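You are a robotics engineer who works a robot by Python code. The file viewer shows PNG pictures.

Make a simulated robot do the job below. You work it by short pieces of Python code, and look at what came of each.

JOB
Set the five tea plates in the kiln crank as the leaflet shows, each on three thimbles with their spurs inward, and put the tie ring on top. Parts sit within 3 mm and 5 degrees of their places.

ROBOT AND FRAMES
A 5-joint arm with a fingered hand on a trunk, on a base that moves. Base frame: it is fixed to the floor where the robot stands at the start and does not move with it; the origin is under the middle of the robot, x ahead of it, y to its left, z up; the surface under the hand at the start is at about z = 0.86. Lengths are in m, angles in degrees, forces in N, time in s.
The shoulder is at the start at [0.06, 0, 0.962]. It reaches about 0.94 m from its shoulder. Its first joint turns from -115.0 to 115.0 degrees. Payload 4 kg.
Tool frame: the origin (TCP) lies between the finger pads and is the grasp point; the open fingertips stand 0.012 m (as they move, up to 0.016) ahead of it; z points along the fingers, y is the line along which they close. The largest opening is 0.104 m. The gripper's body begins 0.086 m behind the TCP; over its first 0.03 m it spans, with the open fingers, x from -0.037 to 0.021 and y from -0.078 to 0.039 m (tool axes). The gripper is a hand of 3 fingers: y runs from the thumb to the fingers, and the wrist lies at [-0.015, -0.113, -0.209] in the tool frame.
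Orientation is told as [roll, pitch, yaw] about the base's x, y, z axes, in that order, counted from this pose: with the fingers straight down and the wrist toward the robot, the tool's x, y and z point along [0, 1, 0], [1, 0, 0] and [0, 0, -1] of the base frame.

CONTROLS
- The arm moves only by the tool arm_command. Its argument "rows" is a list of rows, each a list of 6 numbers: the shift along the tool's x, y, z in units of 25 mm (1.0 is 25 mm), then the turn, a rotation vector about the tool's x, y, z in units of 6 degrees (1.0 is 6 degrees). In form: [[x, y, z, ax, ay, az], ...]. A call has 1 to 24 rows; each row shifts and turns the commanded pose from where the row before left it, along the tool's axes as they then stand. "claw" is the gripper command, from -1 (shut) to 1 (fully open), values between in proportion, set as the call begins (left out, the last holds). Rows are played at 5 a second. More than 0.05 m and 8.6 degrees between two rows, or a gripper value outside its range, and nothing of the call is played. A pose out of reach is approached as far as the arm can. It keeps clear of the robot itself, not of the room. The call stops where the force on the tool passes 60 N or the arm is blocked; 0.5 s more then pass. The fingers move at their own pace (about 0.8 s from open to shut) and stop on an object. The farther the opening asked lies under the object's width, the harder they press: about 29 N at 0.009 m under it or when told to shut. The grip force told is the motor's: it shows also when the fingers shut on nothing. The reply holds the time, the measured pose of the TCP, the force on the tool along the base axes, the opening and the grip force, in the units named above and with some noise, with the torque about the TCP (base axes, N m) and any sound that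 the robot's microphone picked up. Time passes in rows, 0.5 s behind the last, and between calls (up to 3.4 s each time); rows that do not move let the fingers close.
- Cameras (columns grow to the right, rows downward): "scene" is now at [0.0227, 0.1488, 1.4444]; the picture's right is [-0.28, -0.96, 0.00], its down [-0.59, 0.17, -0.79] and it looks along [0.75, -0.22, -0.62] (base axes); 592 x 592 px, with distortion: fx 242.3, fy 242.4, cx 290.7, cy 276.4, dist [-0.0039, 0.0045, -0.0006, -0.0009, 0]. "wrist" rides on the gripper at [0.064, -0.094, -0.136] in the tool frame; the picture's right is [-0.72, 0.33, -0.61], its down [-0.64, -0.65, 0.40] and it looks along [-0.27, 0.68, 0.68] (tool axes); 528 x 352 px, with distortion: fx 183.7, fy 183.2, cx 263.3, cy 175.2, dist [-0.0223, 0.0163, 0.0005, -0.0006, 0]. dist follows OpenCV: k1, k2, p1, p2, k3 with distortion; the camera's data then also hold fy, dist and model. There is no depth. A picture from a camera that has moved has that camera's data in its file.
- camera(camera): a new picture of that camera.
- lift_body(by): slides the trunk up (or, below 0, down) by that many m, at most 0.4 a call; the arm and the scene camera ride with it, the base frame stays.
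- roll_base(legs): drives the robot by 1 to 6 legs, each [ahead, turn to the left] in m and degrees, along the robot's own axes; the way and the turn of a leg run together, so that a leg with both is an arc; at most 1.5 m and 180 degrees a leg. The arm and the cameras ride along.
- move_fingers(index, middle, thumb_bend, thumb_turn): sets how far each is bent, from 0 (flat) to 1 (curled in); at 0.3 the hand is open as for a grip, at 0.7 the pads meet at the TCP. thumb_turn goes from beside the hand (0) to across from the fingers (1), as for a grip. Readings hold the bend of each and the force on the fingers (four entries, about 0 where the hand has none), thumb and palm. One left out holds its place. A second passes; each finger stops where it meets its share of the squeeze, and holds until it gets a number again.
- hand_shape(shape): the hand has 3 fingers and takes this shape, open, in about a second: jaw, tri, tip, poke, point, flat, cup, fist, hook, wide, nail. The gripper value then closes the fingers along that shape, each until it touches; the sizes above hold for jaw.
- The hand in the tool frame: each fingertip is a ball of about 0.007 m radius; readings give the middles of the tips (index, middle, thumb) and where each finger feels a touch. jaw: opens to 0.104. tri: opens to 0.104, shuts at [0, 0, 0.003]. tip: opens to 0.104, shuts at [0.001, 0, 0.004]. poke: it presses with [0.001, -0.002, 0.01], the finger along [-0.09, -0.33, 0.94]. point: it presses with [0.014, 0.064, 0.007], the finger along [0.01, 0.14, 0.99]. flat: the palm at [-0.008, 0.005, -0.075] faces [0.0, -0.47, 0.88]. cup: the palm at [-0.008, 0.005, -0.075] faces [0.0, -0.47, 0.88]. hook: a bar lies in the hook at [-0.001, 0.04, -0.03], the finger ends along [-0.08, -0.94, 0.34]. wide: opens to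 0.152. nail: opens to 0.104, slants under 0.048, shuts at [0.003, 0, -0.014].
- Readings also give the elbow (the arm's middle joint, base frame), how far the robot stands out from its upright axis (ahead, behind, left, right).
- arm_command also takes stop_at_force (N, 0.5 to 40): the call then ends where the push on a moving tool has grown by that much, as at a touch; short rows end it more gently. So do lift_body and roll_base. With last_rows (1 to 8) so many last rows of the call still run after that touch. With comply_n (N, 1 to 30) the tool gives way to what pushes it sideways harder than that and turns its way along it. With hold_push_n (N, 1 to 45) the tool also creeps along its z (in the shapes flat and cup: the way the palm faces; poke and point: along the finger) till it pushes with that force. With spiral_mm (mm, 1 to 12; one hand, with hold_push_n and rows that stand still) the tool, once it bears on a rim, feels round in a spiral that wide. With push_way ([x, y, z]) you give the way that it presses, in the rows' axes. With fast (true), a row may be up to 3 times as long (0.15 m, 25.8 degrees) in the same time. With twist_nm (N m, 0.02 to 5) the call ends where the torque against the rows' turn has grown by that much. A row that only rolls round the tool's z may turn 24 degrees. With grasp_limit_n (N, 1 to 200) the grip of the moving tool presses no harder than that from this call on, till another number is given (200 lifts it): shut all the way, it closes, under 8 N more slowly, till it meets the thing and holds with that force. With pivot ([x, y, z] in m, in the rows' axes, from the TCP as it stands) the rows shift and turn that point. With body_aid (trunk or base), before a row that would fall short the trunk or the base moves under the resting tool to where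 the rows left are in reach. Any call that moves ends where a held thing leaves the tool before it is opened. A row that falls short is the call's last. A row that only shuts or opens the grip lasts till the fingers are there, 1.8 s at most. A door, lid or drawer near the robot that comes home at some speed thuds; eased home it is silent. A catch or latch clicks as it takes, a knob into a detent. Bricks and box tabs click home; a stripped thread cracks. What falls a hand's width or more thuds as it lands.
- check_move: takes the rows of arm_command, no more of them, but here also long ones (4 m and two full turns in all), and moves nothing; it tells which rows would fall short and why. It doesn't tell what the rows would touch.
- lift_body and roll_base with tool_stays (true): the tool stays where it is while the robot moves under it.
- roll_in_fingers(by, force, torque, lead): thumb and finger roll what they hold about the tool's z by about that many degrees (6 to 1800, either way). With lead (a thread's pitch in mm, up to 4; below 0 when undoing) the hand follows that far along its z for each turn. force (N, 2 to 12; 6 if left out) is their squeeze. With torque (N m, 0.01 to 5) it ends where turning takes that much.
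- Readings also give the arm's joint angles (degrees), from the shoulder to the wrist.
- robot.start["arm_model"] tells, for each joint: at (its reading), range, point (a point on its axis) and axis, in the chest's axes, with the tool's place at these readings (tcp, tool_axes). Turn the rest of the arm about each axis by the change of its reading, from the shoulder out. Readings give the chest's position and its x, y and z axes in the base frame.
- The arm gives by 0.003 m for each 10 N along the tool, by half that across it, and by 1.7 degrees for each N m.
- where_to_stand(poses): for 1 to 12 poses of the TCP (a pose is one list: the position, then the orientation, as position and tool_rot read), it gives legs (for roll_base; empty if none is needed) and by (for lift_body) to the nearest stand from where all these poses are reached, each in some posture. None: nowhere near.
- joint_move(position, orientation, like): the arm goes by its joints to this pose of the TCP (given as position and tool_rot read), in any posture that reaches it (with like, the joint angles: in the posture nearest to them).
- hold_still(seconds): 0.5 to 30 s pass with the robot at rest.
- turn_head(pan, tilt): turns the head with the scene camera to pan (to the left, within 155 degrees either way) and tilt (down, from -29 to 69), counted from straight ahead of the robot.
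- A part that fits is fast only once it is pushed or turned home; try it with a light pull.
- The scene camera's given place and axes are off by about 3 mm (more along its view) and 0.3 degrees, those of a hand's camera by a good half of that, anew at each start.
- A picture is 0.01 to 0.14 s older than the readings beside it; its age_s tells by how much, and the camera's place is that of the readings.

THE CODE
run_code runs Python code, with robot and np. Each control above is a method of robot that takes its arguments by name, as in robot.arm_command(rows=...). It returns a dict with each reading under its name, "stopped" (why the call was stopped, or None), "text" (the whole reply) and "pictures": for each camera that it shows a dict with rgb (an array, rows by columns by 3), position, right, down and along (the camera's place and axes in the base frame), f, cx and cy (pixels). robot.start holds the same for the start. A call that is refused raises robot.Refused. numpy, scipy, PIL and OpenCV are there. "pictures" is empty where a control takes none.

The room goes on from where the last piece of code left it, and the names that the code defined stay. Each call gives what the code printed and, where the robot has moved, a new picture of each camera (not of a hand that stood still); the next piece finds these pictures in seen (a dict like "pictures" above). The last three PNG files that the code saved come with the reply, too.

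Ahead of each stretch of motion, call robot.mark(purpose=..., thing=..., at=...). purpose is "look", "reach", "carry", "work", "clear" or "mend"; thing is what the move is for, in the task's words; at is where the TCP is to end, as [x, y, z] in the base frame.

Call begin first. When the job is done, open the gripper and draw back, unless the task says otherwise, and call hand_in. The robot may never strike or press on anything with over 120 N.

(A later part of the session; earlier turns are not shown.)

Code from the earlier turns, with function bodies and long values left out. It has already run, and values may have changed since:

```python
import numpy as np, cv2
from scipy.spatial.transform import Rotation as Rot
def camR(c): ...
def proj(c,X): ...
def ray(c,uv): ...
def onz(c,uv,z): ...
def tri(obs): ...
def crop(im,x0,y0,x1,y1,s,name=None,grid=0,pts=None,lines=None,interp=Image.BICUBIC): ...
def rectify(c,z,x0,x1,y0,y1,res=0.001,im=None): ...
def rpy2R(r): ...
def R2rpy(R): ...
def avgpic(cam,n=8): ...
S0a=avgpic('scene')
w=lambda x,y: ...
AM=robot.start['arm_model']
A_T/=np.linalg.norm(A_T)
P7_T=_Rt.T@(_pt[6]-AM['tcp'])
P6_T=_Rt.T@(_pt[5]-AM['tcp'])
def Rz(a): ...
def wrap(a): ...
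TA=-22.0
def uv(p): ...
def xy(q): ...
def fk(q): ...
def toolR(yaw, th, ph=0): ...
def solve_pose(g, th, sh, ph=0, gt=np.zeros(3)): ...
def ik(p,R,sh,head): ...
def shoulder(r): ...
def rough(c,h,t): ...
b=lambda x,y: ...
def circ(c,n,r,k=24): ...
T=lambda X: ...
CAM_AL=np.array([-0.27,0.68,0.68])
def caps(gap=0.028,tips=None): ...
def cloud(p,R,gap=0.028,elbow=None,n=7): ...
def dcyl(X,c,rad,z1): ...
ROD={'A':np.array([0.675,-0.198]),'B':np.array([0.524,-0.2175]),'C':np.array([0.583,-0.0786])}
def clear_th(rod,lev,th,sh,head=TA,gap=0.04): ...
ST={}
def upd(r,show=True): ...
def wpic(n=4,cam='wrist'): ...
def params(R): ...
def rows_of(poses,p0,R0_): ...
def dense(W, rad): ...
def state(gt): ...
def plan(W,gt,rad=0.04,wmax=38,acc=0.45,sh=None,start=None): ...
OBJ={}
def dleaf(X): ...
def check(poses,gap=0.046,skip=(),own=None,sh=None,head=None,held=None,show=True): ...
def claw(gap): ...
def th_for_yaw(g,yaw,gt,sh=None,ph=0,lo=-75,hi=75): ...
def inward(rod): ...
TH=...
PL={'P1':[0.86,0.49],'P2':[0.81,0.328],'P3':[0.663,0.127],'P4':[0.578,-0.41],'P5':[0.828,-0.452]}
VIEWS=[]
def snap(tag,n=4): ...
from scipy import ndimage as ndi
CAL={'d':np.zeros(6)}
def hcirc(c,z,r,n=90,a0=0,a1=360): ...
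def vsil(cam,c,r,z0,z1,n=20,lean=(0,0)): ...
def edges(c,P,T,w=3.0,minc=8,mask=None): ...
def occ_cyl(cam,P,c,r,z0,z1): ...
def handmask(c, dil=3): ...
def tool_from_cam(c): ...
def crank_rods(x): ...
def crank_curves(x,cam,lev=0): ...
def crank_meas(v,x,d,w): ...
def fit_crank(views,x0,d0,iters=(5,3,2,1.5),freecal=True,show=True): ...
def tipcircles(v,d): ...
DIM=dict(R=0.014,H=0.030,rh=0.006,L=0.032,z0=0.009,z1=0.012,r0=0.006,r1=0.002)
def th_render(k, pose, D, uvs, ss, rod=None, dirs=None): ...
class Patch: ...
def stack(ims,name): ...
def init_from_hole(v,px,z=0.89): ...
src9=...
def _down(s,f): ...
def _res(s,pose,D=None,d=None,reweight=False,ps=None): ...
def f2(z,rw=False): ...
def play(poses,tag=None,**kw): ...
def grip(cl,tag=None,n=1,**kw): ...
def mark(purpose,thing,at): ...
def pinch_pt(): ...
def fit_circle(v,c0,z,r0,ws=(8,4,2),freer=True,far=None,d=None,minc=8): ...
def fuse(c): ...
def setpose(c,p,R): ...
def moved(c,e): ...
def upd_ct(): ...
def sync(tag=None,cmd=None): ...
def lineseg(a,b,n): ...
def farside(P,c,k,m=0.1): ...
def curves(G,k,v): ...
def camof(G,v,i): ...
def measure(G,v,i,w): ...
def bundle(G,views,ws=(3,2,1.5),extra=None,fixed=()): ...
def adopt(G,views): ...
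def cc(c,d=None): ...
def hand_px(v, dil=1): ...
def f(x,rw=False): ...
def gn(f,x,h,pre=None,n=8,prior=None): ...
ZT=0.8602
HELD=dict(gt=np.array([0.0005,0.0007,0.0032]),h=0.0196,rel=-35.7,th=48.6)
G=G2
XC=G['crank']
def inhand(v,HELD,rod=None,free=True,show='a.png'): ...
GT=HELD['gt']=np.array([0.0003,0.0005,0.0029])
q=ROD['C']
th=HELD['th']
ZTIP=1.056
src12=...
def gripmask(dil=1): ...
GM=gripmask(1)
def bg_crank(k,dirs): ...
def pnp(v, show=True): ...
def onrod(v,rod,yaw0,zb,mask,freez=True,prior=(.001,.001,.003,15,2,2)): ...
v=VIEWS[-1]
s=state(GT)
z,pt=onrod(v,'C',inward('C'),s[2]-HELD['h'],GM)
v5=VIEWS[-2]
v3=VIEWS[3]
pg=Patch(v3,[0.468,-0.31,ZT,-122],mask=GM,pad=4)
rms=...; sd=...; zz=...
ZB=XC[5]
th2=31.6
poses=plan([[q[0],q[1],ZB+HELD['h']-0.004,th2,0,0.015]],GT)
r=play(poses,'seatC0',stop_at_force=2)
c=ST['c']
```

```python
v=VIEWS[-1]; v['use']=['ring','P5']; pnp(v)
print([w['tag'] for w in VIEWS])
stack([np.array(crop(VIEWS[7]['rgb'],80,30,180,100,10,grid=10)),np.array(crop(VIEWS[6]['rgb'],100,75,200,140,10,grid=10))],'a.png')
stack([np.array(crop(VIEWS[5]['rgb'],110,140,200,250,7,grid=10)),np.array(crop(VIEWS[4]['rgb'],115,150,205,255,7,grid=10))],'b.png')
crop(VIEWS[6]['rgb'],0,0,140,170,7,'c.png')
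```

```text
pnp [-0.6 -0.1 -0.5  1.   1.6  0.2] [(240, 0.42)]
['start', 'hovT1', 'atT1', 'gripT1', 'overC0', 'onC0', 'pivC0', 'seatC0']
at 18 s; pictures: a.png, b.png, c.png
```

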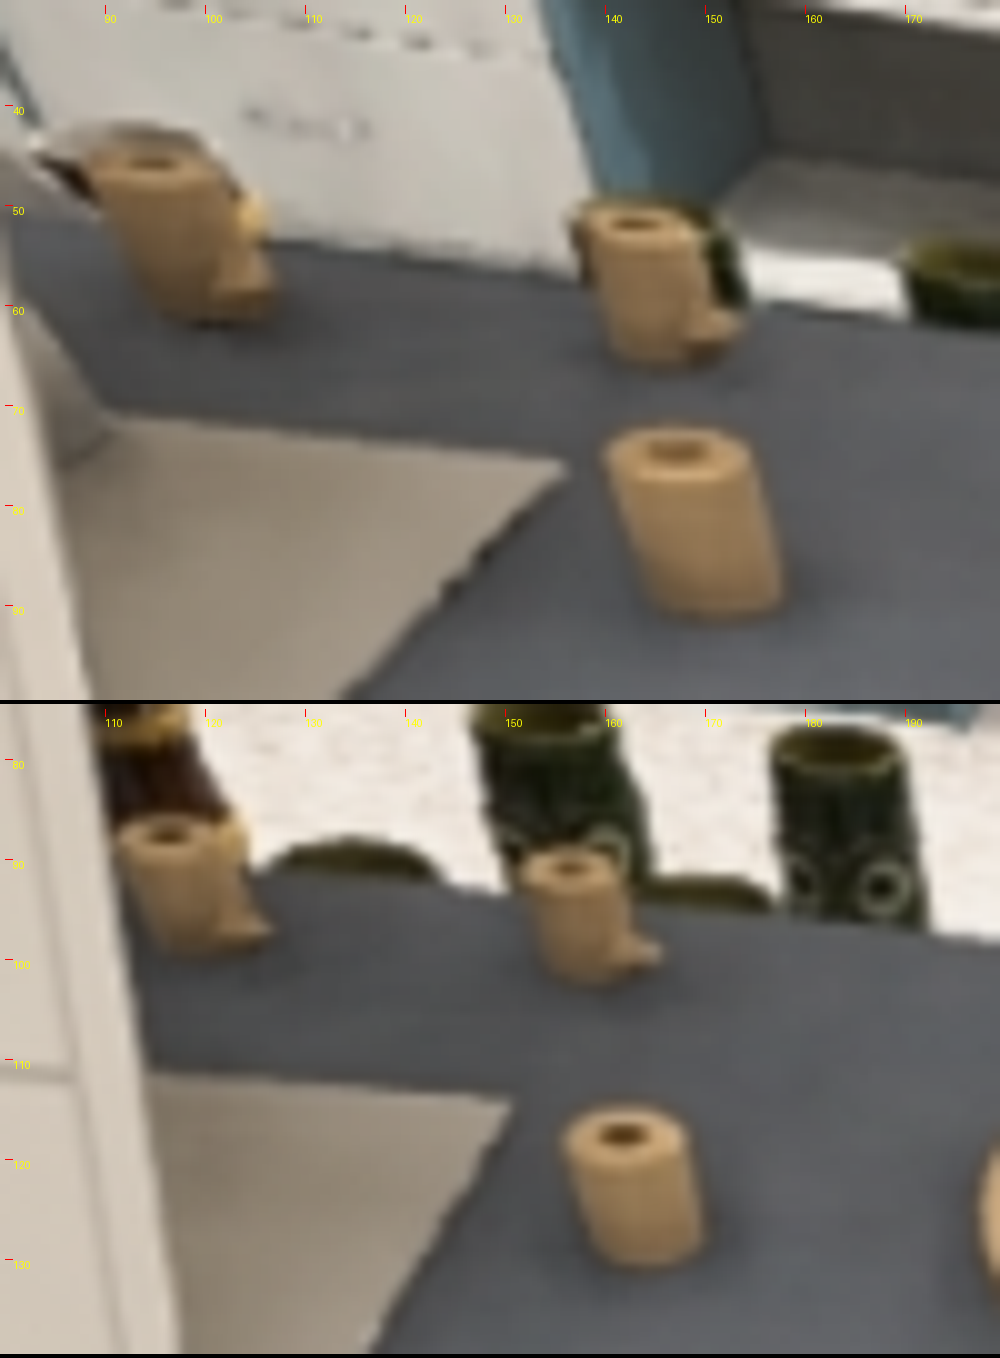

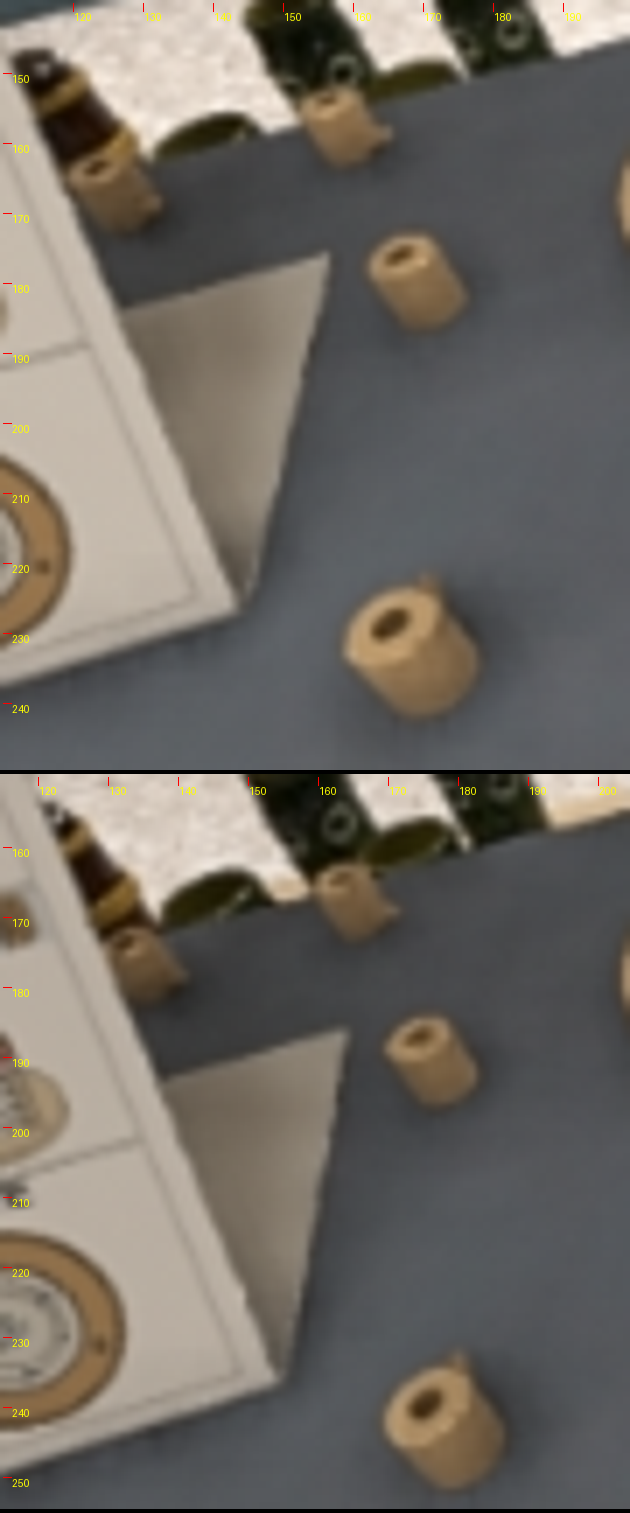

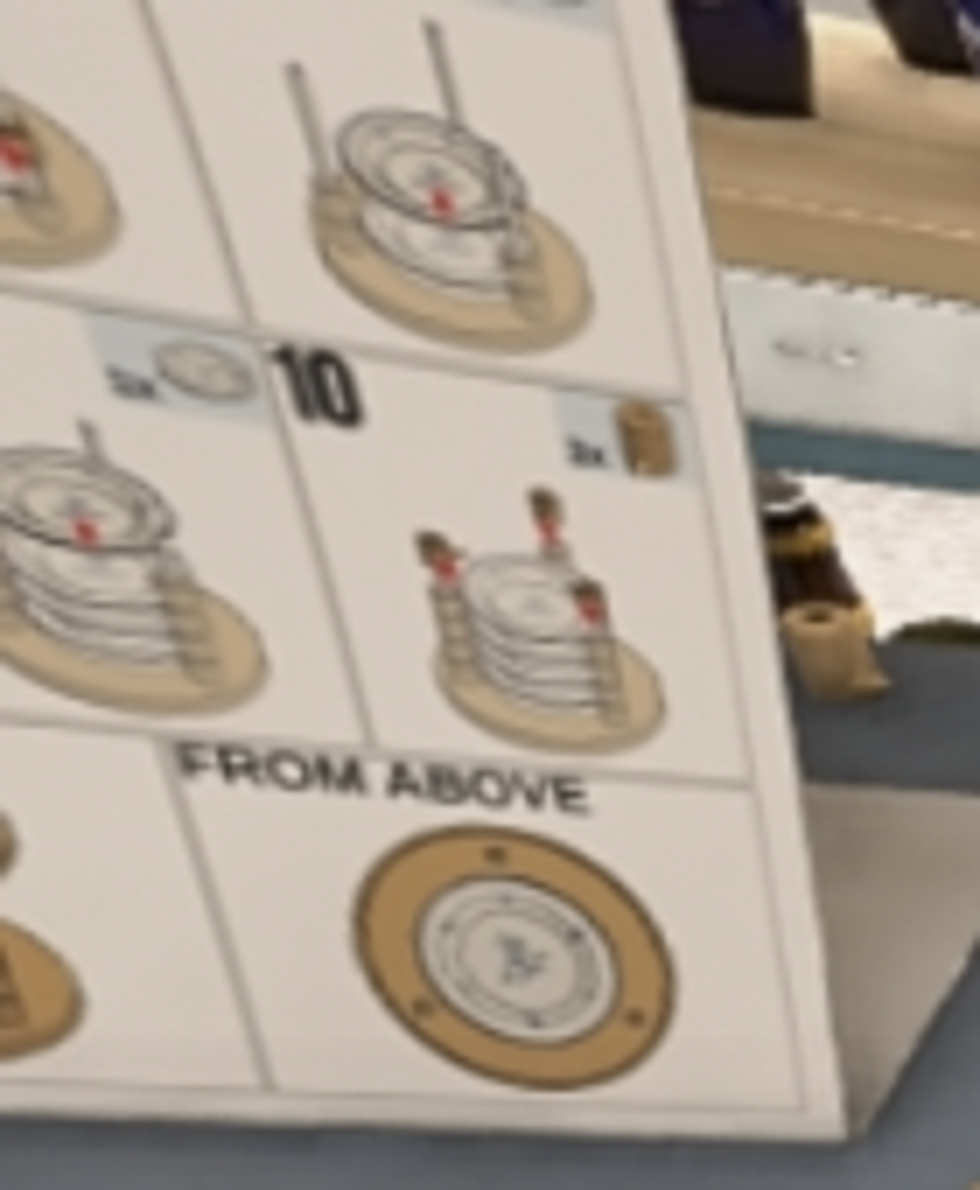

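```python
def fit_th(items,yaw0,zb=None,scan=True,show=None,pad=3):
    zb=ZT if zb is None else zb
    qs=[init_from_hole(v,px,zb+DIM['H']) if np.max(np.abs(px))>3 else np.array(px) for v,px in items]
    pats=[]
    for (v,px),q in zip(items,qs):
        m=None
        if v['rgb'].shape[1]==528: m=hand_px(v)
        pats.append(Patch(v,[*q,zb,0],mask=m,pad=pad))
    def f(z,rw=False): return np.concatenate([p.res([z[1+2*i],z[2+2*i],zb,z[0]],reweight=rw) for i,p in enumerate(pats)])
    z=np.r_[yaw0 or 0,np.concatenate(qs)]; h=[2]+[.0005]*(2*len(qs))
    z,sd,rms=gn(f,z,h,pre=lambda z:f(z,True),n=3)
    if scan or yaw0 is None:
        for p in pats: p.wt=p.ok.astype(float)
        ys=np.arange(0,360,8.); E=[np.log1p((f(np.r_[y,z[1:]])/15)**2).sum() for y in ys]; z[0]=ys[np.argmin(E)]
    z,sd,rms=gn(f,z,h,pre=lambda z:f(z,True),n=6); f(z)
    return z,sd,rms,pats
V=VIEWS; ims=[]
for n,items in dict(M4=[(V[7],(94.3,45.8)),(V[6],(116.4,87.7))],M3=[(V[7],(142.5,51.7)),(V[6],(156.5,90.8))],M2=[(V[6],(161.8,117.5)),(V[4],(174.3,187.2))],M1=[(V[4],(175.2,239.7)),(V[5],(165.2,228.5))]).items():
    z,sd,rms,pats=fit_th(items,None); X,e=tri([(cc(v),px) for v,px in items]+([(cc(S0a),b(*{'M1':(1238,362),'M2':(1264,193),'M3':(1229,90)}[n]))] if n!='M4' and False else []))
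    print(n,'yaw(table)',wrap(z[0]-TA).round(),sd[0].round(1),z[1:],uv(z[1:].reshape(-1,2).mean(0)),rms); TH[n]=[*z[1:].reshape(-1,2).mean(0),float(wrap(z[0]))]; ims.append(pats[0].show(8))
for n,px in dict(L1=(106.2,300.4),L2=(157.5,298.1),L3=(180.5,305.2),L4=(147.2,251)).items():
    z,sd,rms,pats=fit_th([(S0a,px)],None); print(n,'yaw(table)',wrap(z[0]-TA).round(),sd[0].round(1),z[1:],uv(z[1:]),rms); TH[n]=[*z[1:],float(wrap(z[0]))]; ims.append(pats[0].show(8))
z,sd,rms,pats=fit_th([(V[1],(208.6,105.3)),(V[2],(218.7,99.6))],None); print('T4',wrap(z[0]-TA).round(),sd[0].round(1),z[1:],uv(z[1:3]),rms); ims.append(pats[0].show(8)); TH['T4']=[*z[1:3],float(wrap(z[0]))]
stack(ims,'a.png')
X,e=tri([(cc(S0a),(255.5,188)),(cc(V[4]),(101.8,110.8))]); print('leaf top right',uv(X),X[2],e)
print('leaf foot',uv(onz(cc(V[4]),[(154.5,236.3),(164.3,186)],ZT+0.002)))
print('leaf top left',uv(onz(cc(S0a),(155,184.5),X[2])))
```

```text
M4 yaw(table) -83.0 4.4 [1.1412 0.0548 1.1412 0.0562] [1.0373 0.479 ] 5.811703836532229
M3 yaw(table) 111.0 7.1 [ 1.1049 -0.0405  1.1073 -0.0397] [1.0406 0.3772] 5.5250980597667185
M2 yaw(table) 102.0 2.8 [ 0.9577 -0.0322  0.9582 -0.0321] [0.9002 0.329 ] 2.6307631392703565
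M1 yaw(table) -54.0 1.1 [0.7825 0.021  0.7823 0.0208] [0.7176 0.3125] 2.2811942800523
L1 yaw(table) -41.0 4.1 [0.7429 0.5629] [0.4779 0.8002] 1.9402056699275338
L2 yaw(table) 62.0 16331.2 [0.7092 0.4041] [0.5062 0.6404] 2.3572099257992787
L3 yaw(table) -90.0 3.9 [0.6525 0.329 ] [0.4817 0.5495] 2.2683068530744324
L4 yaw(table) -16.0 18.3 [1.0338 0.4839] [0.7773 0.836 ] 4.874372567371858
T4 -100.0 4.6 [ 0.6775 -0.567   0.676  -0.565 ] [ 0.8406 -0.2719] 3.8171585554871617
leaf top right [0.9186 0.3784] 1.1235394499007094 [array([-0.1 ,  0.24]), array([-0.02, -0.49])]
leaf foot [[0.7692 0.3788]
 [0.9586 0.3775]]
leaf top left [[0.9215 0.7974]]
at 18 s; pictures: a.png
```

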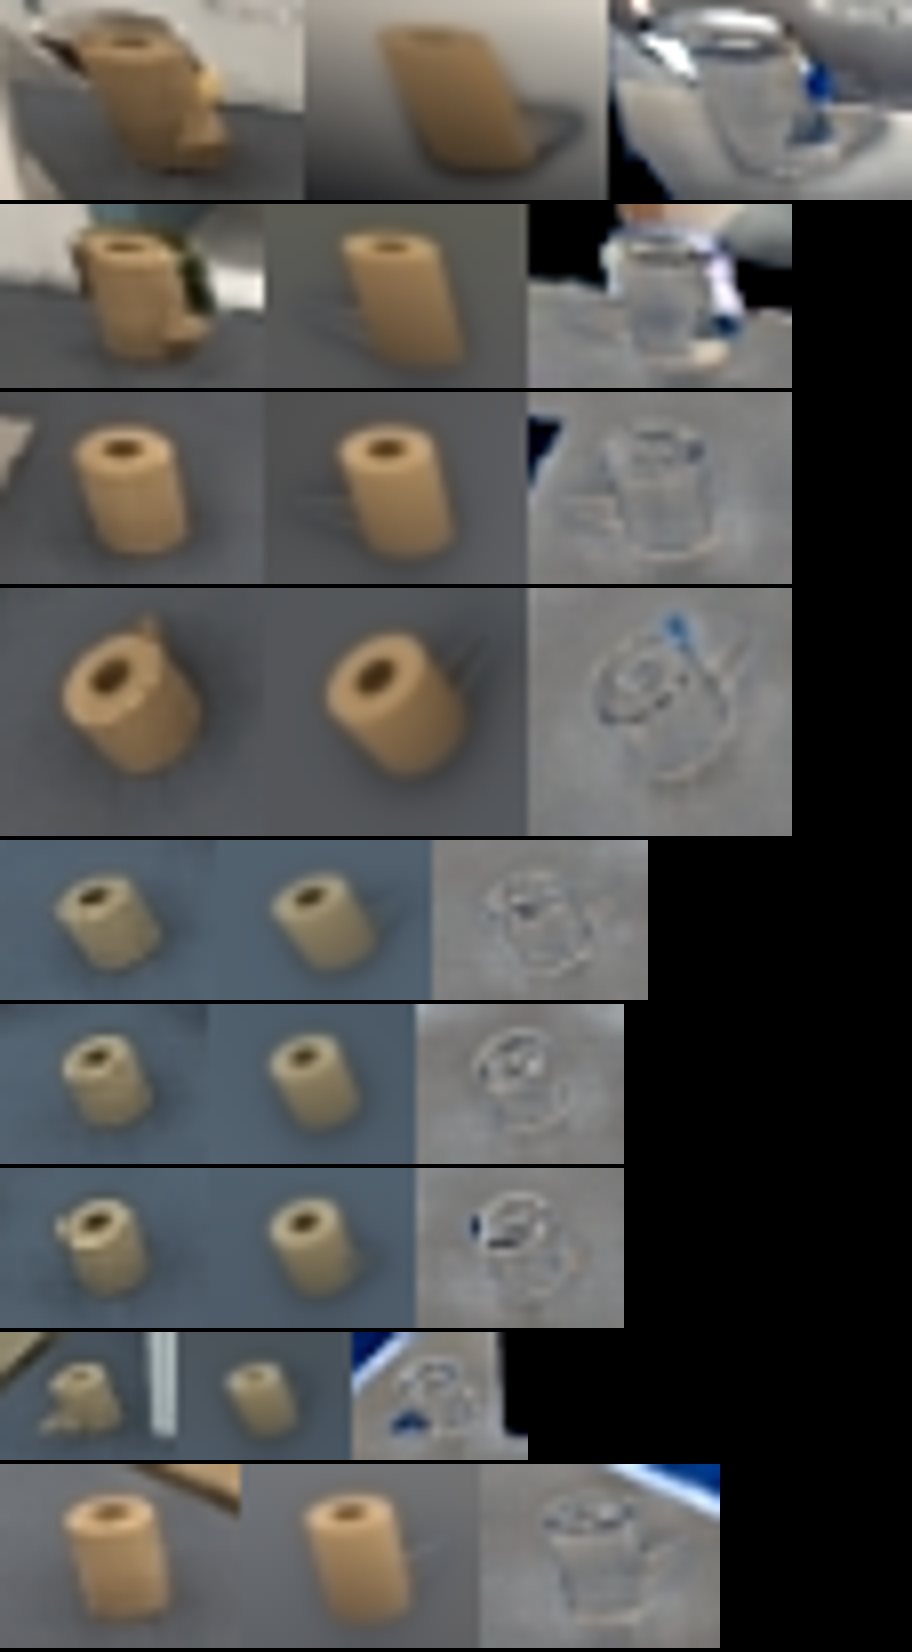

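```python
src9b=src9.replace("reg=1e-3*np.eye(nb)+3.0*np.outer(e,e)","reg=1e-3*np.eye(nb)+s.tie*np.outer(e,e)").replace("reg[j,j]+=0.15","reg[j,j]+=s.tie2").replace("np.sqrt(3.0)*(e@c),np.sqrt(0.15)*c[7:10]","np.sqrt(s.tie)*(e@c),np.sqrt(s.tie2)*c[7:10]").replace("PS={'w':(0.62,0.5,1.3,1.1),'s':(0.62,0.5,1.3,1.1)}","PS={'w':(0.62,0.4,1.29,1.23),'s':(0.62,0.4,1.29,1.23)}")+"\nPatch.tie=5.;Patch.tie2=0.3\n"
open('lib9.py','w').write(src9b); exec(src9b)
def fit_th(items,yaw0,zb=None,scan=False,pad=3,tie=200,masks=None):
    zb=ZT if zb is None else zb
    qs=[init_from_hole(v,px,zb+DIM['H']) if np.max(np.abs(px))>3 else np.array(px) for v,px in items]
    pats=[]
    for i,((v,px),q) in enumerate(zip(items,qs)):
        m=hand_px(v) if v['rgb'].shape[1]==528 else np.zeros((592,592),bool)
        if masks is not None and masks[i] is not None: m=m|masks[i]
        k=cc(v); p=Patch(v,[*q,zb,0],mask=m,pad=pad); p.tie=tie; p.tie2=tie/10
        U,Vv=np.meshgrid(np.arange(p.x0,p.x1),np.arange(p.y0,p.y1)); X=onz(k,np.c_[U.ravel(),Vv.ravel()],ZT); w=uv(X)
        off=((w[:,0]>1.085)|(w[:,1]>0.905)|(w[:,1]<-0.33)|(w[:,0]<0.44)).reshape(U.shape); p.basis([*q,zb,0],{**DIM,'L':0.011}); p.ok&=~(ndi.binary_dilation(off)&(p.al<0.95)); p.wt=p.ok.astype(float); pats.append(p)
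    def f(z,rw=False): return np.concatenate([p.res([z[1+2*i],z[2+2*i],zb,z[0]],reweight=rw) for i,p in enumerate(pats)])
    z=np.r_[yaw0 or 0,np.concatenate(qs)]; h=[2]+[.0005]*(2*len(qs))
    if scan or yaw0 is None:
        for rep in range(2):
            for p in pats: p.wt=p.ok.astype(float)
            ys=np.arange(0,360,8.); E=[np.log1p((f(np.r_[y,z[1:]])/15)**2).sum() for y in ys]; z[0]=ys[np.argmin(E)]
            z,sd,rms=gn(f,z,h,pre=lambda z:f(z,True),n=3)
    if max(p.w for p in pats)>35:
        for p in pats: p.tie,p.tie2=5,0.3
    z,sd,rms=gn(f,z,h,pre=lambda z:f(z,True),n=6); f(z)
    return z,sd,rms,pats
ims=[]
for n,items in dict(M4=[(V[7],(94.3,45.8)),(V[6],(116.4,87.7))],M3=[(V[7],(142.5,51.7)),(V[6],(156.5,90.8))],M2=[(V[6],(161.8,117.5)),(V[4],(174.3,187.2)),(S0a,b(1264,193))],M1=[(V[4],(175.2,239.7)),(V[5],(165.2,228.5))],
        L1=[(S0a,(106.2,300.4))],L2=[(S0a,(157.5,298.1))],L3=[(S0a,(180.5,305.2))],L4=[(S0a,(147.2,251))],T4=[(V[1],(208.6,105.3)),(V[2],(218.7,99.6))]).items():
    z,sd,rms,pats=fit_th(items,None); q_=z[1:].reshape(-1,2)[:2].mean(0)
    print(n,'yaw(table)',wrap(z[0]-TA).round(),sd[0].round(1),uv(q_),round(rms,1)); TH[n]=[*q_,float(wrap(z[0]))]; ims.append(pats[0].show(7))
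stack(ims,'a.png')
```

```text
M4 yaw(table) 59.0 1.2 [1.0359 0.478 ] 3.4
M3 yaw(table) -116.0 1.4 [1.0417 0.3781] 2.3
M2 yaw(table) 38.0 5.0 [0.9002 0.329 ] 2.5
M1 yaw(table) -2.0 0.7 [0.7176 0.3125] 2.6
L1 yaw(table) 79.0 1.6 [0.4781 0.8002] 1.9
L2 yaw(table) 62.0 16367.6 [0.5062 0.6404] 2.4
L3 yaw(table) 67.0 2.1 [0.4817 0.5494] 2.3
L4 yaw(table) 142.0 4.6 [0.7773 0.836 ] 3.7
T4 yaw(table) -10.0 14302.6 [ 0.8395 -0.2714] 2.1
at 18 s; pictures: a.png
```

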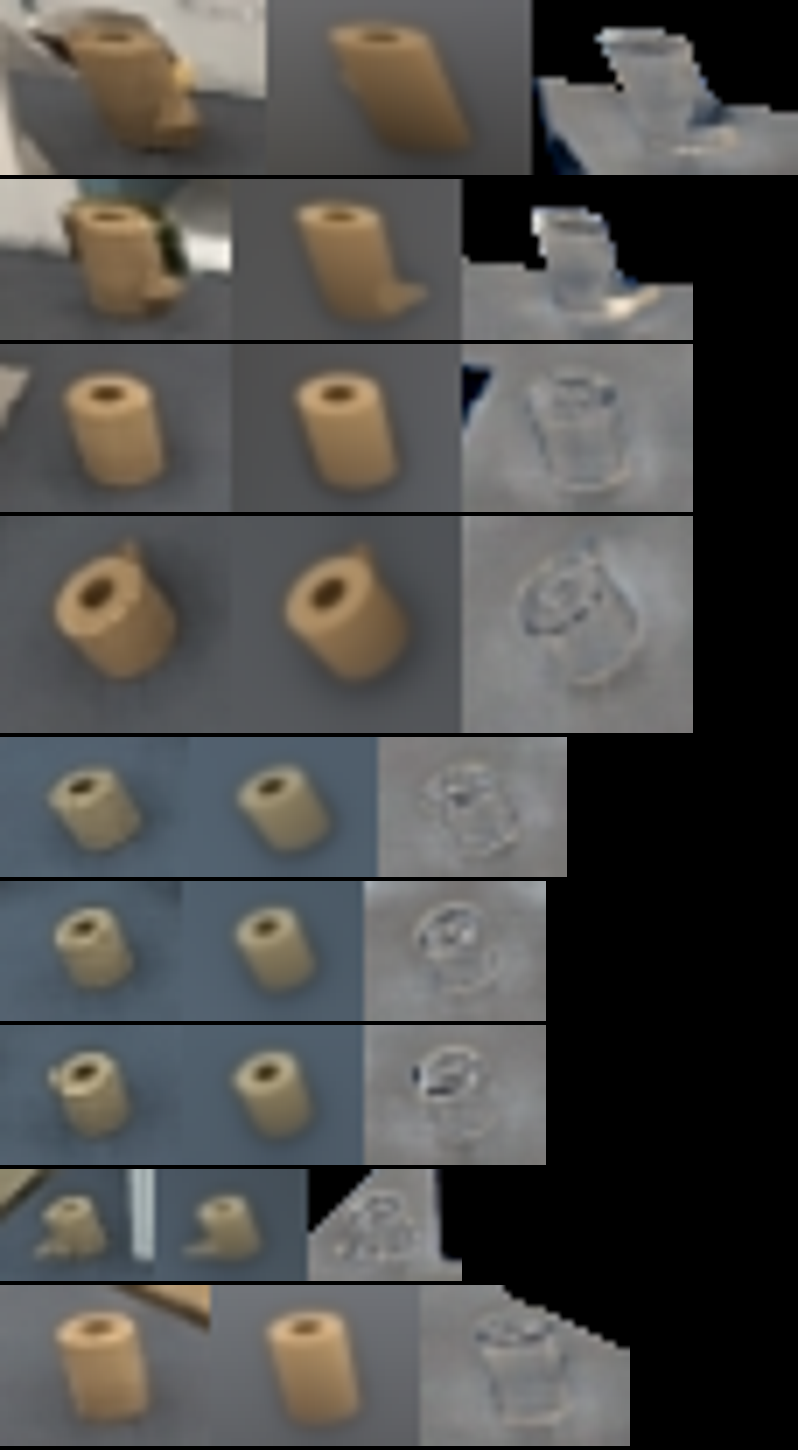

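```python
crop(S0a['rgb'],140,80,440,260,5,'a.png',grid=20)
crop(V[4]['rgb'],60,0,360,180,5,'b.png',grid=20)
crop(V[7]['rgb'],40,0,200,140,8,'c.png',grid=20)
```

```text
at 18 s; pictures: a.png, b.png, c.png
```

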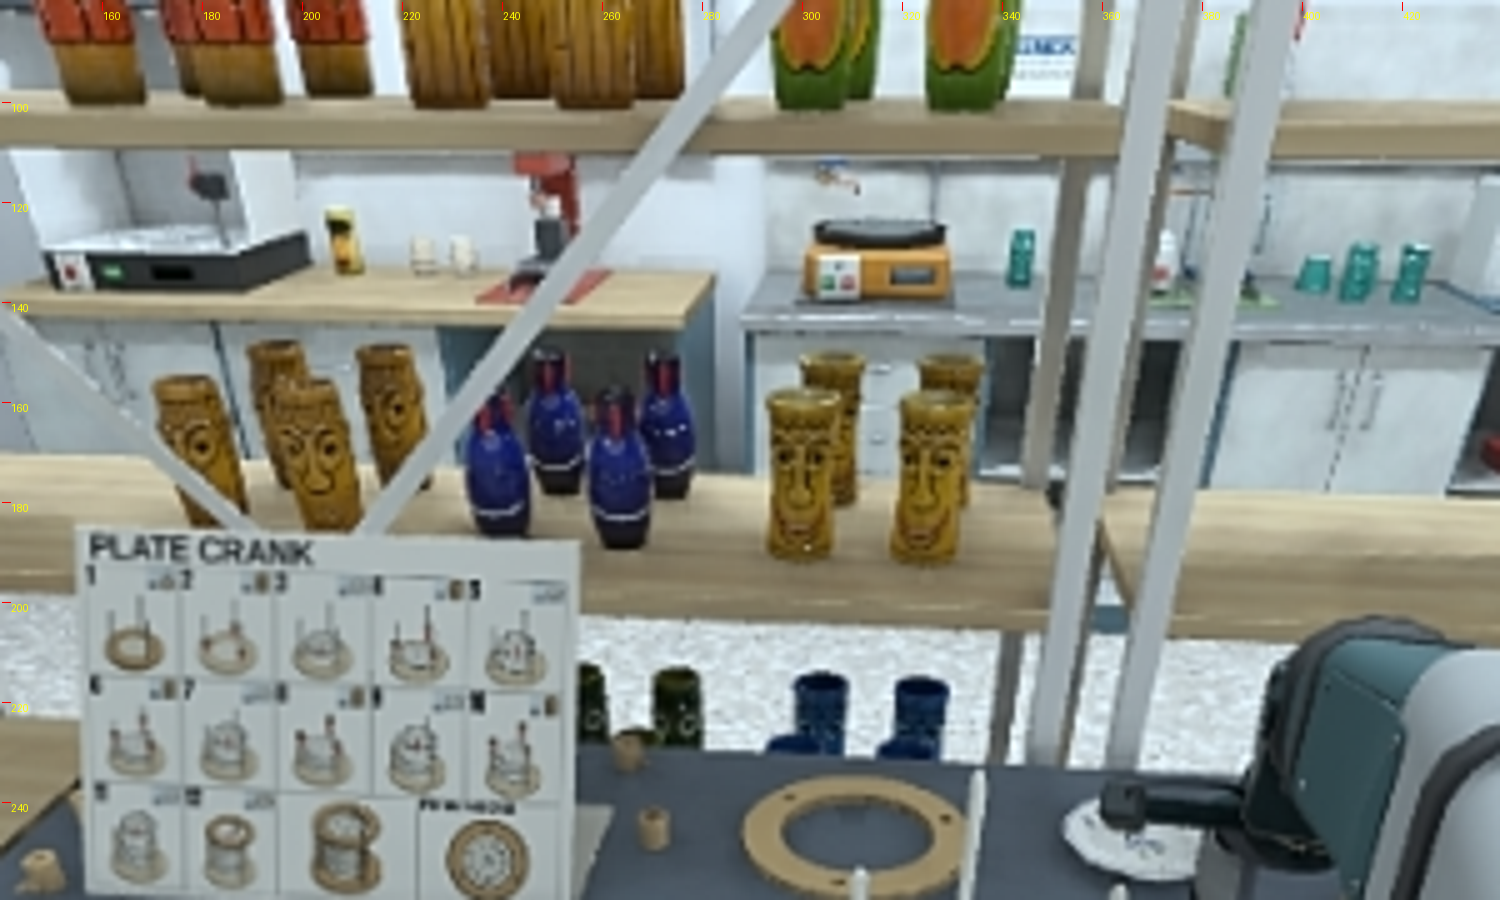

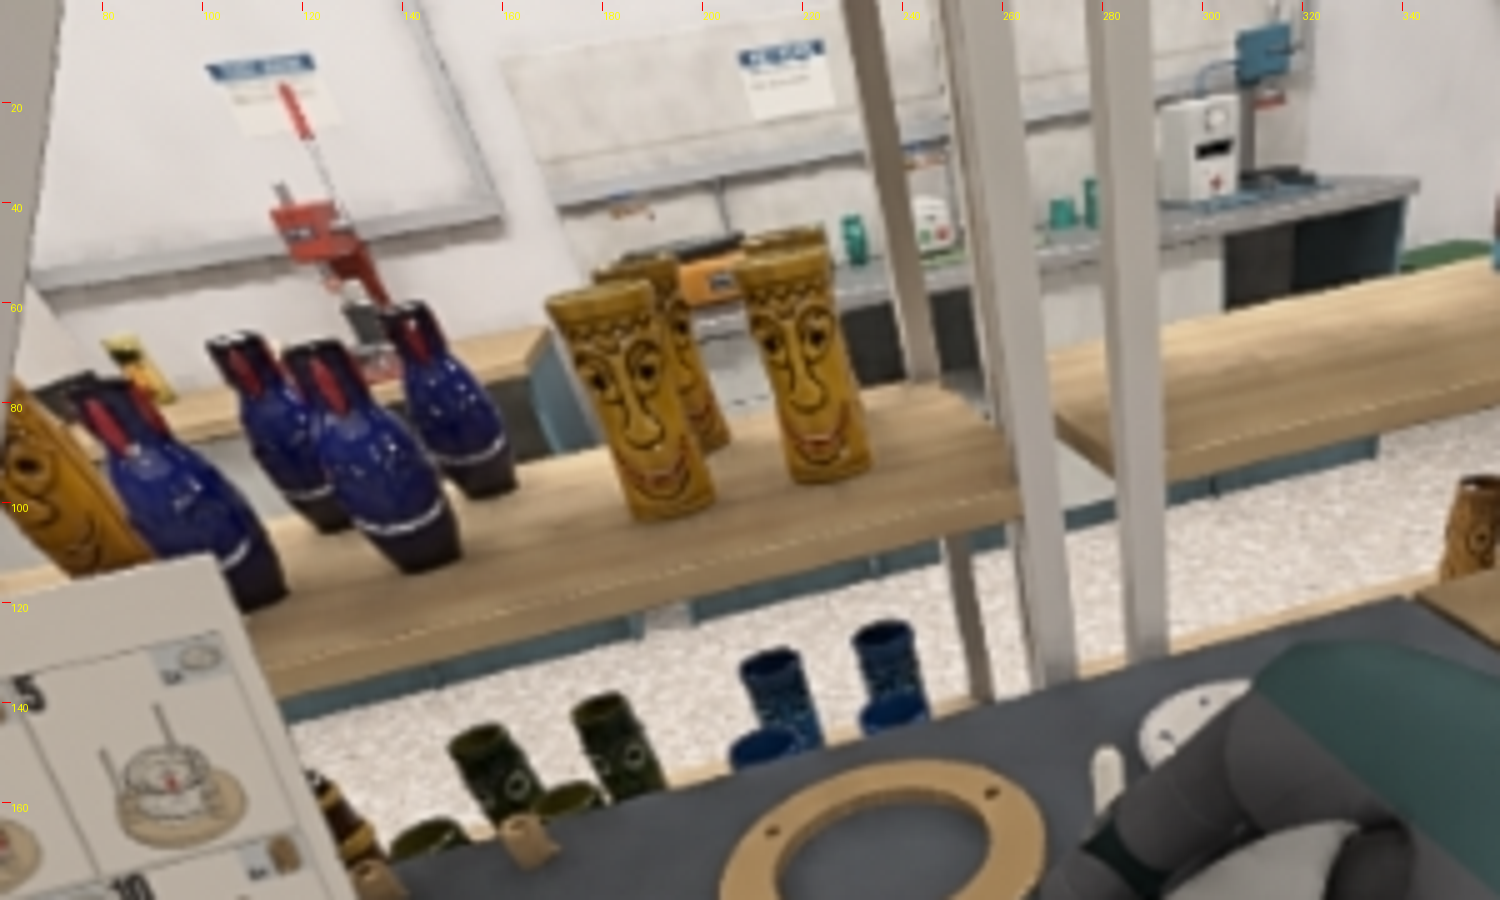

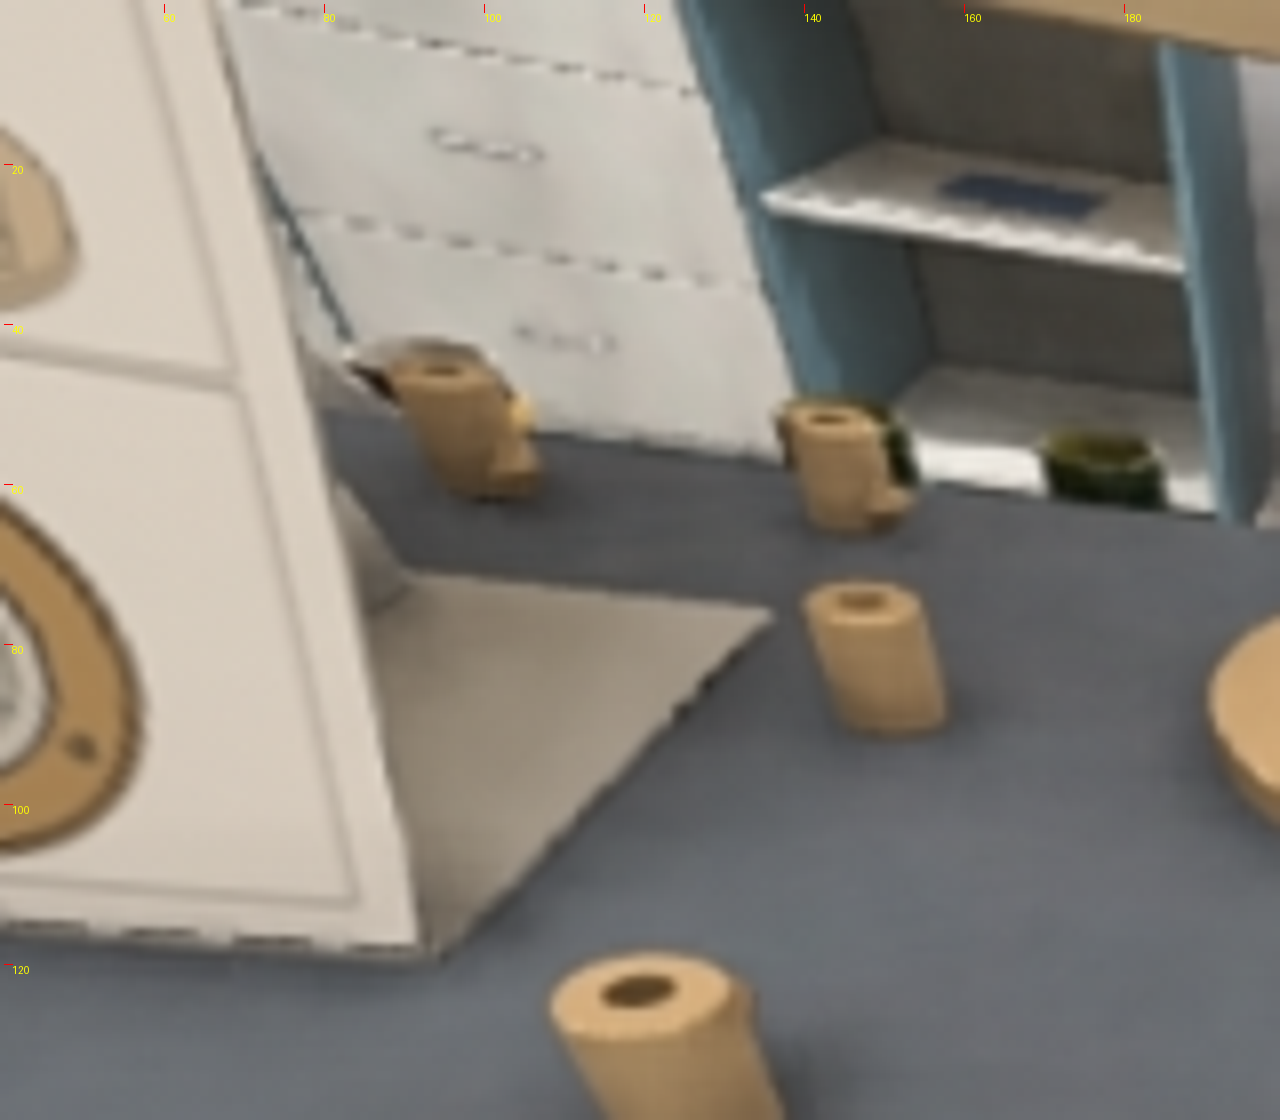

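```python
sa=lambda x,y:(140+x/5-.5,80+y/5-.5); wb=lambda x,y:(60+x/5-.5,y/5-.5)
for n,a_,b_ in[('shelf corner top',sa(1048,610),wb(1017,487)),('mug',sa(800,556),wb(675,517)),('mug2',sa(924,562),wb(830,481)),('bottle',sa(622,547),wb(432,571))]:
    X,e=tri([(cc(S0a),a_),(cc(V[4]),b_)]); print(n,uv(X),X[2],e)
print('strut foot',uv(onz(cc(V[7]),[(40+405/8,572/8),(40+365/8,615/8),(40+770/8,610/8)],ZT+0.002)))
```

```text
shelf corner top [ 1.125 -0.024] 1.0065616469327918 [array([-0.01, -0.04]), array([0.03, 0.04])]
mug [1.2505 0.2251] 1.005846718704765 [array([-0.29,  0.19]), array([ 0.29, -0.34])]
mug2 [1.2838 0.0948] 0.9947954535981001 [array([-0.55, -0.21]), array([0.76, 0.07])]
bottle [1.2632 0.4173] 1.0043033210850139 [array([-0.1 ,  0.23]), array([ 0.02, -0.34])]
strut foot [[0.9548 0.4634]
 [0.9242 0.4587]
 [0.956  0.375 ]]
at 18 s; pictures: none, as the robot has not moved
```

```python
src13='''
def caps(gap=0.028,shape=None):
    shape=shape or ST.get('shape','tip'); h=gap/2+0.007; C=[]; a=np.array
    C.append(('flange',P7_T-0.03*A_T,P7_T+0.010*A_T,0.036))
    for x in(-0.019,0.004): C.append(('palm',a([x,-0.05,-0.118]),a([x,0.035,-0.078]),0.019))
    k=0.03+0.55*h; zt=0.003 if gap<0.11 else 0.003-(gap-0.11)*0.38; dz=zt-0.003
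    C.append(('thumb',a([0.003,-0.03,-0.085]),a([0.002,-k+0.003,-0.048+dz/2]),0.014))
    C.append(('thumb',a([0.002,-k+0.003,-0.048+dz/2]),a([0.001,-(k+h)/2-0.002,-0.02+dz]),0.010))
    C.append(('ttip',a([0.001,-(k+h)/2-0.002,-0.02+dz]),a([0.0,-h,zt]),0.008))
    for x0,x1 in(((0.013,0.0),) if shape=='tip' else ((0.013,0.006),(-0.012,-0.011))):
        C.append(('finger',a([x0,0.04,-0.07]),a([(x0+x1)/2,k+0.004,-0.03+dz]),0.011))
        C.append(('ftip',a([(x0+x1)/2,k+0.004,-0.03+dz]),a([x1,h,zt]),0.008))
    if shape=='tip':
        C.append(('mid',a([-0.012,0.04,-0.07]),a([-0.011,0.022,-0.036]),0.010)); C.append(('mid',a([-0.011,0.022,-0.036]),a([-0.009,0.002,-0.038]),0.009)); C.append(('mid',a([-0.009,0.002,-0.038]),a([-0.009,-0.004,-0.052]),0.008))
    cc_=a([0.064,-0.094,-0.136])-0.010*CAM_AL
    C.append(('cam',cc_,cc_,0.018)); C.append(('cam',P7_T+0.010*A_T,cc_,0.011))
    C.append(('wrist',P6_T,P6_T+0.02*A_T,0.052))
    return C
def dbox(q,lo,hi):
    d=np.maximum(np.array(lo)-q,q-np.array(hi)); return np.where(d.max(1)>0,np.linalg.norm(np.maximum(d,0),axis=1),d.max(1))
def dleaf(X):
    q=np.c_[uv(X),X[:,2]]; e=np.array([0.92-0.769,1.1235-0.86]); Ln=np.linalg.norm(e); e=e/Ln
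    w=np.c_[(q[:,0]-0.769)*e[0]+(q[:,2]-0.86)*e[1],q[:,1],(q[:,0]-0.769)*e[1]-(q[:,2]-0.86)*e[0]]
    d1=dbox(w,[0,0.377,0],[Ln,0.80,0.004]); d2=dbox(q,[0.769,0.376,0.85],[0.958,0.80,0.864])
    d3=np.maximum(dbox(q,[0.769,0.458,0.85],[0.958,0.72,1.12]),-w[:,2])
    return np.minimum(np.minimum(d1,d2),d3)
def check(poses,gap=0.046,skip=(),sh=None,head=None,show=True,full=False):
    sh=ST['sh'] if sh is None else sh; head=ST['head'] if head is None else head
    res={}; qs=[]
    def put(k,d,nm,i):
        j=d.argmin()
        if k not in res or d[j]<res[k][0]: res[k]=(d[j],nm[j],i)
    for i,(p,R) in enumerate(poses):
        k=ik(p,R,sh,head)
        if k is None:
            if show: print('OUT OF REACH row',i)
            return (-1,-1)
        qs.append(k['q']); X,r,nm=cloud(p,R,gap,k['elbow'])
        put('table',X[:,2]-r-ZT,nm,i); put('leaf',dleaf(X)-r,nm,i); put('shelf',np.where(X[:,2]+r>0.97,1.115,1.3)-uv(X)[:,0]-r,nm,i)
        for n,c in ROD.items():
            d=dcyl(X,c,0.005,ZTIP)-r
            if 'rod'+n in skip: d[[x in('ttip','ftip') for x in nm]]=1
            put('rod'+n,d,nm,i)
        for n,(c,rad,z1) in OBJ.items():
            if n not in skip: put(n,dcyl(X,c,rad,z1)-r,nm,i)
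    qs=np.array(qs); rg=np.array(AM['range']); m=np.minimum(qs.min(0)-rg[:,0],rg[:,1]-qs.max(0))[[0,1,3,5,6]]
    L=sorted([x for x in res.items() if x[0] not in skip or x[0][:3]=='rod'],key=lambda x:x[1][0])
    if show: print(len(poses),'rows; joint margins',m.round(0),'| clear:',' '.join('%s %.0f(%s@%d)'%(k,v[0]*1000,v[1],v[2]) for k,v in L[:5]))
    return (res,m) if full else (L[0][1][0],m.min())
def play(poses,tag=None,pre=0,**kw):
    rows=[[0]*6]*pre+rows_of(poses,ST['p'],ST['R']); nch=int(np.ceil(len(rows)/24)); m=int(np.ceil(len(rows)/nch))
    for i in range(0,len(rows),m):
        r=robot.arm_command(rows=rows[i:i+m],**kw); upd(r,False)
        ex={k:v for k,v in r.items() if k not in KNOWN}
        print('t',r['t'],'F',r.get('mean force',r['wrist_force']),'gap',r['finger_gap'],r['grip_force'],'STOP '+r['stopped'][:150] if r['stopped'] else '',ex or '')
        if r['stopped']: break
    sync(tag,poses[-1]); p,R=poses[-1]
    print('  err mm',((ST['p']-p)*1000).round(1),'deg',Rot.from_matrix(ST['R']@R.T).as_rotvec(degrees=True).round(2))
    return r
KNOWN=set(robot.start.keys())|{'mean force','touch',"joints allow a turn about the tool's z of"}
def setobj(n): OBJ[n]=(np.array(TH[n][:2]),0.02,0.89)
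def pick_theta(n,rod,th2,lev=0,sh1=None,sh2=None,ph=0):
    yaw2=solve_pose(np.r_[ROD[rod],0.9],th2,ST['sh'] if sh2 is None else sh2,0,GT0)[2]
    return th_for_yaw(np.r_[TH[n][:2],0.88],yaw2-(inward(rod)-TH[n][2]),GT0,sh1,ph)
GT0=np.array([0.0002,0.0003,0.0032])
'''
open('lib13.py','w').write(src13); exec(src13)
TH['M4'][2]=-125+TA; TH['M2'][2]=25+TA; TH['L2'][2]=45+TA; TH['T4'][2]=-20+TA; TH['L5']=[*xy([0.885,0.853]),None]
for n in TH:
    if n!='T1': setobj(n)
PL['P4']=list(G['P4']); PL['P5']=list(G['P5'])
for n,px in(('P1',(138.5,279)),('P2',(184.7,279)),('P3',(244.3,294.6))):
    xx,e,nn=fit_circle(S0a,onz(cc(S0a),px,0.875)[0],0.875,0.0707,ws=(3,2,1.5)); print(n,xx,e,uv(xx[:2])); PL[n]=list(xx[:2])
for k,v_ in PL.items(): OBJ[k]=(np.array(v_[:2]),0.072,0.877)
OBJ['ring']=(G['ring'][:2],0.105,0.872); OBJ['crank']=(XC[:2],0.11,0.882); OBJ['sC']=(ROD['C'],0.014,ZB+0.03)
print('blob',onz(cc(V[2]),(352,129),0.89),TH['T3'])
for th2 in(-35,-38,-41,-44,-47):
    g=np.r_[ROD['A'],ZB+0.021]; pr=[solve_pose(g+[0,0,dz],th2,ST['sh'],0,GT0)[:2] for dz in(0,0.02,0.05,0.08,0.12)]
    print(th2,round(pick_theta('T3','A',th2),1),end=' '); check(pr,0.044,skip=['rodA'])
for th2 in(-33,-40,23,26):
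    g=np.r_[ROD['B'],ZB+0.021]; pr=[solve_pose(g+[0,0,dz],th2,ST['sh'],0,GT0)[:2] for dz in(0,0.02,0.05,0.08,0.12)]
    try: print(th2,round(pick_theta('T2','B',th2),1),end=' ')
    except Exception as e_: print(th2,'none',end=' ')
    check(pr,0.044,skip=['rodB'])
```

```text
P1 [0.8642 0.4923 0.0701] 0.06981879798202388 [0.6168 0.7802]
P2 [0.8148 0.3264 0.07  ] 0.0612432454536727 [0.6332 0.6079]
P3 [0.6647 0.1241 0.0702] 0.07057568180980997 [0.5698 0.364 ]
blob [[ 0.391 -0.463  0.89 ]] [0.3912, -0.4626, 82.6]
-35 -1.0 5 rows; joint margins [ 95.  36.  47.  91. 123.] | clear: rodA 2(mid@0) crank 13(ttip@0) rodC 17(wrist@0) rodB 25(wrist@0) table 34(ttip@0)
-38 -2.5 5 rows; joint margins [ 96.  35.  45.  94. 120.] | clear: rodA 4(mid@0) crank 13(ttip@0) rodC 17(wrist@0) rodB 26(wrist@0) table 34(ttip@0)
-41 -3.9 5 rows; joint margins [ 96.  34.  43.  98. 117.] | clear: rodA 6(mid@0) crank 13(ttip@0) rodC 17(wrist@0) rodB 27(wrist@0) table 34(ttip@0)
-44 -5.1 5 rows; joint margins [ 96.  33.  41. 101. 114.] | clear: rodA 8(mid@0) crank 13(ftip@0) rodC 19(wrist@0) rodB 30(wrist@0) table 34(ftip@0)
-47 -6.3 5 rows; joint margins [ 96.  32.  40. 105. 111.] | clear: rodA 10(mid@0) crank 13(ttip@0) rodC 21(wrist@0) rodB 33(wrist@0) table 34(ttip@0)
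-33 -11.0 5 rows; joint margins [ 88.  15.  21.  94. 125.] | clear: rodB 1(mid@0) crank 13(ftip@0) table 34(ttip@0) rodC 67(palm@0) sC 74(finger@0)
-40 -14.9 5 rows; joint margins [ 89.  13.  18. 101. 118.] | clear: rodB 6(mid@0) crank 13(ftip@0) table 34(ttip@0) rodC 62(palm@0) sC 67(finger@0)
23 65.3 5 rows; joint margins [ 83.  15.  22.  88. 137.] | clear: rodB 10(palm@0) crank 12(ttip@0) table 34(ttip@0) P4 86(finger@0) rodC 98(cam@0)
26 none 5 rows; joint margins [ 83.  15.  21.  91. 133.] | clear: rodB 12(mid@0) crank 12(ftip@0) table 34(ftip@0) P4 85(finger@0) rodC 101(cam@0)
at 18 s; pictures: none, as the robot has not moved
```

```python
OBJ['mould']=(np.array([0.33,-0.63]),0.06,0.97)
GT=GT0; ST['p'],ST['R']=tool_from_cam(V[7]); s=state(GT); zt=ST['R'][:,2]
th1=pick_theta('T3','A',-45); g1=np.r_[TH['T3'][:2],ZT+0.021]; R1=solve_pose(g1,th1,ST['sh'],0,GT)[1]; hov=g1-R1[:,2]*0.05
w1=s[:3]-zt*0.04
poses=plan([[*w1,s[3],0,0.1],[*xy([0.485,0.085]),0.965,25,0,0.22],[*xy([0.47,-0.06]),0.975,12,0,0.24],[*(hov+[0,0,0.02]),th1,0,0.24],[*hov,th1,0,0.1]],GT,rad=[0.02,0.06,0.08,0.02,0])
c_=check(poses,0.046,skip=['sC']); check(poses[2:],0.046)
if c_[0]>0.005:
    mark('clear','thimble',w1)
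    r=robot.arm_command(rows=[[0]*6],claw=claw(0.05)); upd(r); sync('relC0')
    mark('reach','thimble',g1)
    r=play(poses,'hovT3')
    z,sd,rms,pats=fit_th([(ST['c'],TH['T3'][:2])],TH['T3'][2]); print(z,sd,rms)
    zz,pt=onrod(VIEWS[-2],'C',inward('C'),ZB,hand_px(VIEWS[-2]))
    stack([pats[0].show(),pt.show()],'a.png')
```

```text
14 rows; joint margins [ 57.   4.  14.  88. 126.] | clear: rodC 17(ftip@0) crank 18(ftip@0) T3 34(ftip@13) rodB 34(finger@5) table 40(ftip@0)
12 rows; joint margins [ 57.   4.  14.  88. 128.] | clear: rodC 31(ftip@0) T3 34(ftip@11) rodB 34(finger@3) sC 35(ftip@0) crank 53(ftip@0)
t 19.8 stop None p [0.5796, -0.0834, 0.9028] [31.8, 0.0, -48.2] F [-0.8, -0.1, -0.1] [0.0, -0.01, 0.02] gap 0.0496 0.1
t 23.1 F [-0.7, -0.6, 0.3] gap 0.0497 0.0  
  err mm [ 0.7 -0.9  1.6] deg [0.19 0.32 0.06]
[84.6304  0.3923 -0.4616] [0.2167 0.     0.    ] 2.91263380716976
C off mm [-0.1 -0.9] zb 0.8813 yaw err -2.9 +- 0.8 tilt [-0.3  1.5] rms 3.33
at 23 s; pictures: scene, wrist, a.png
```

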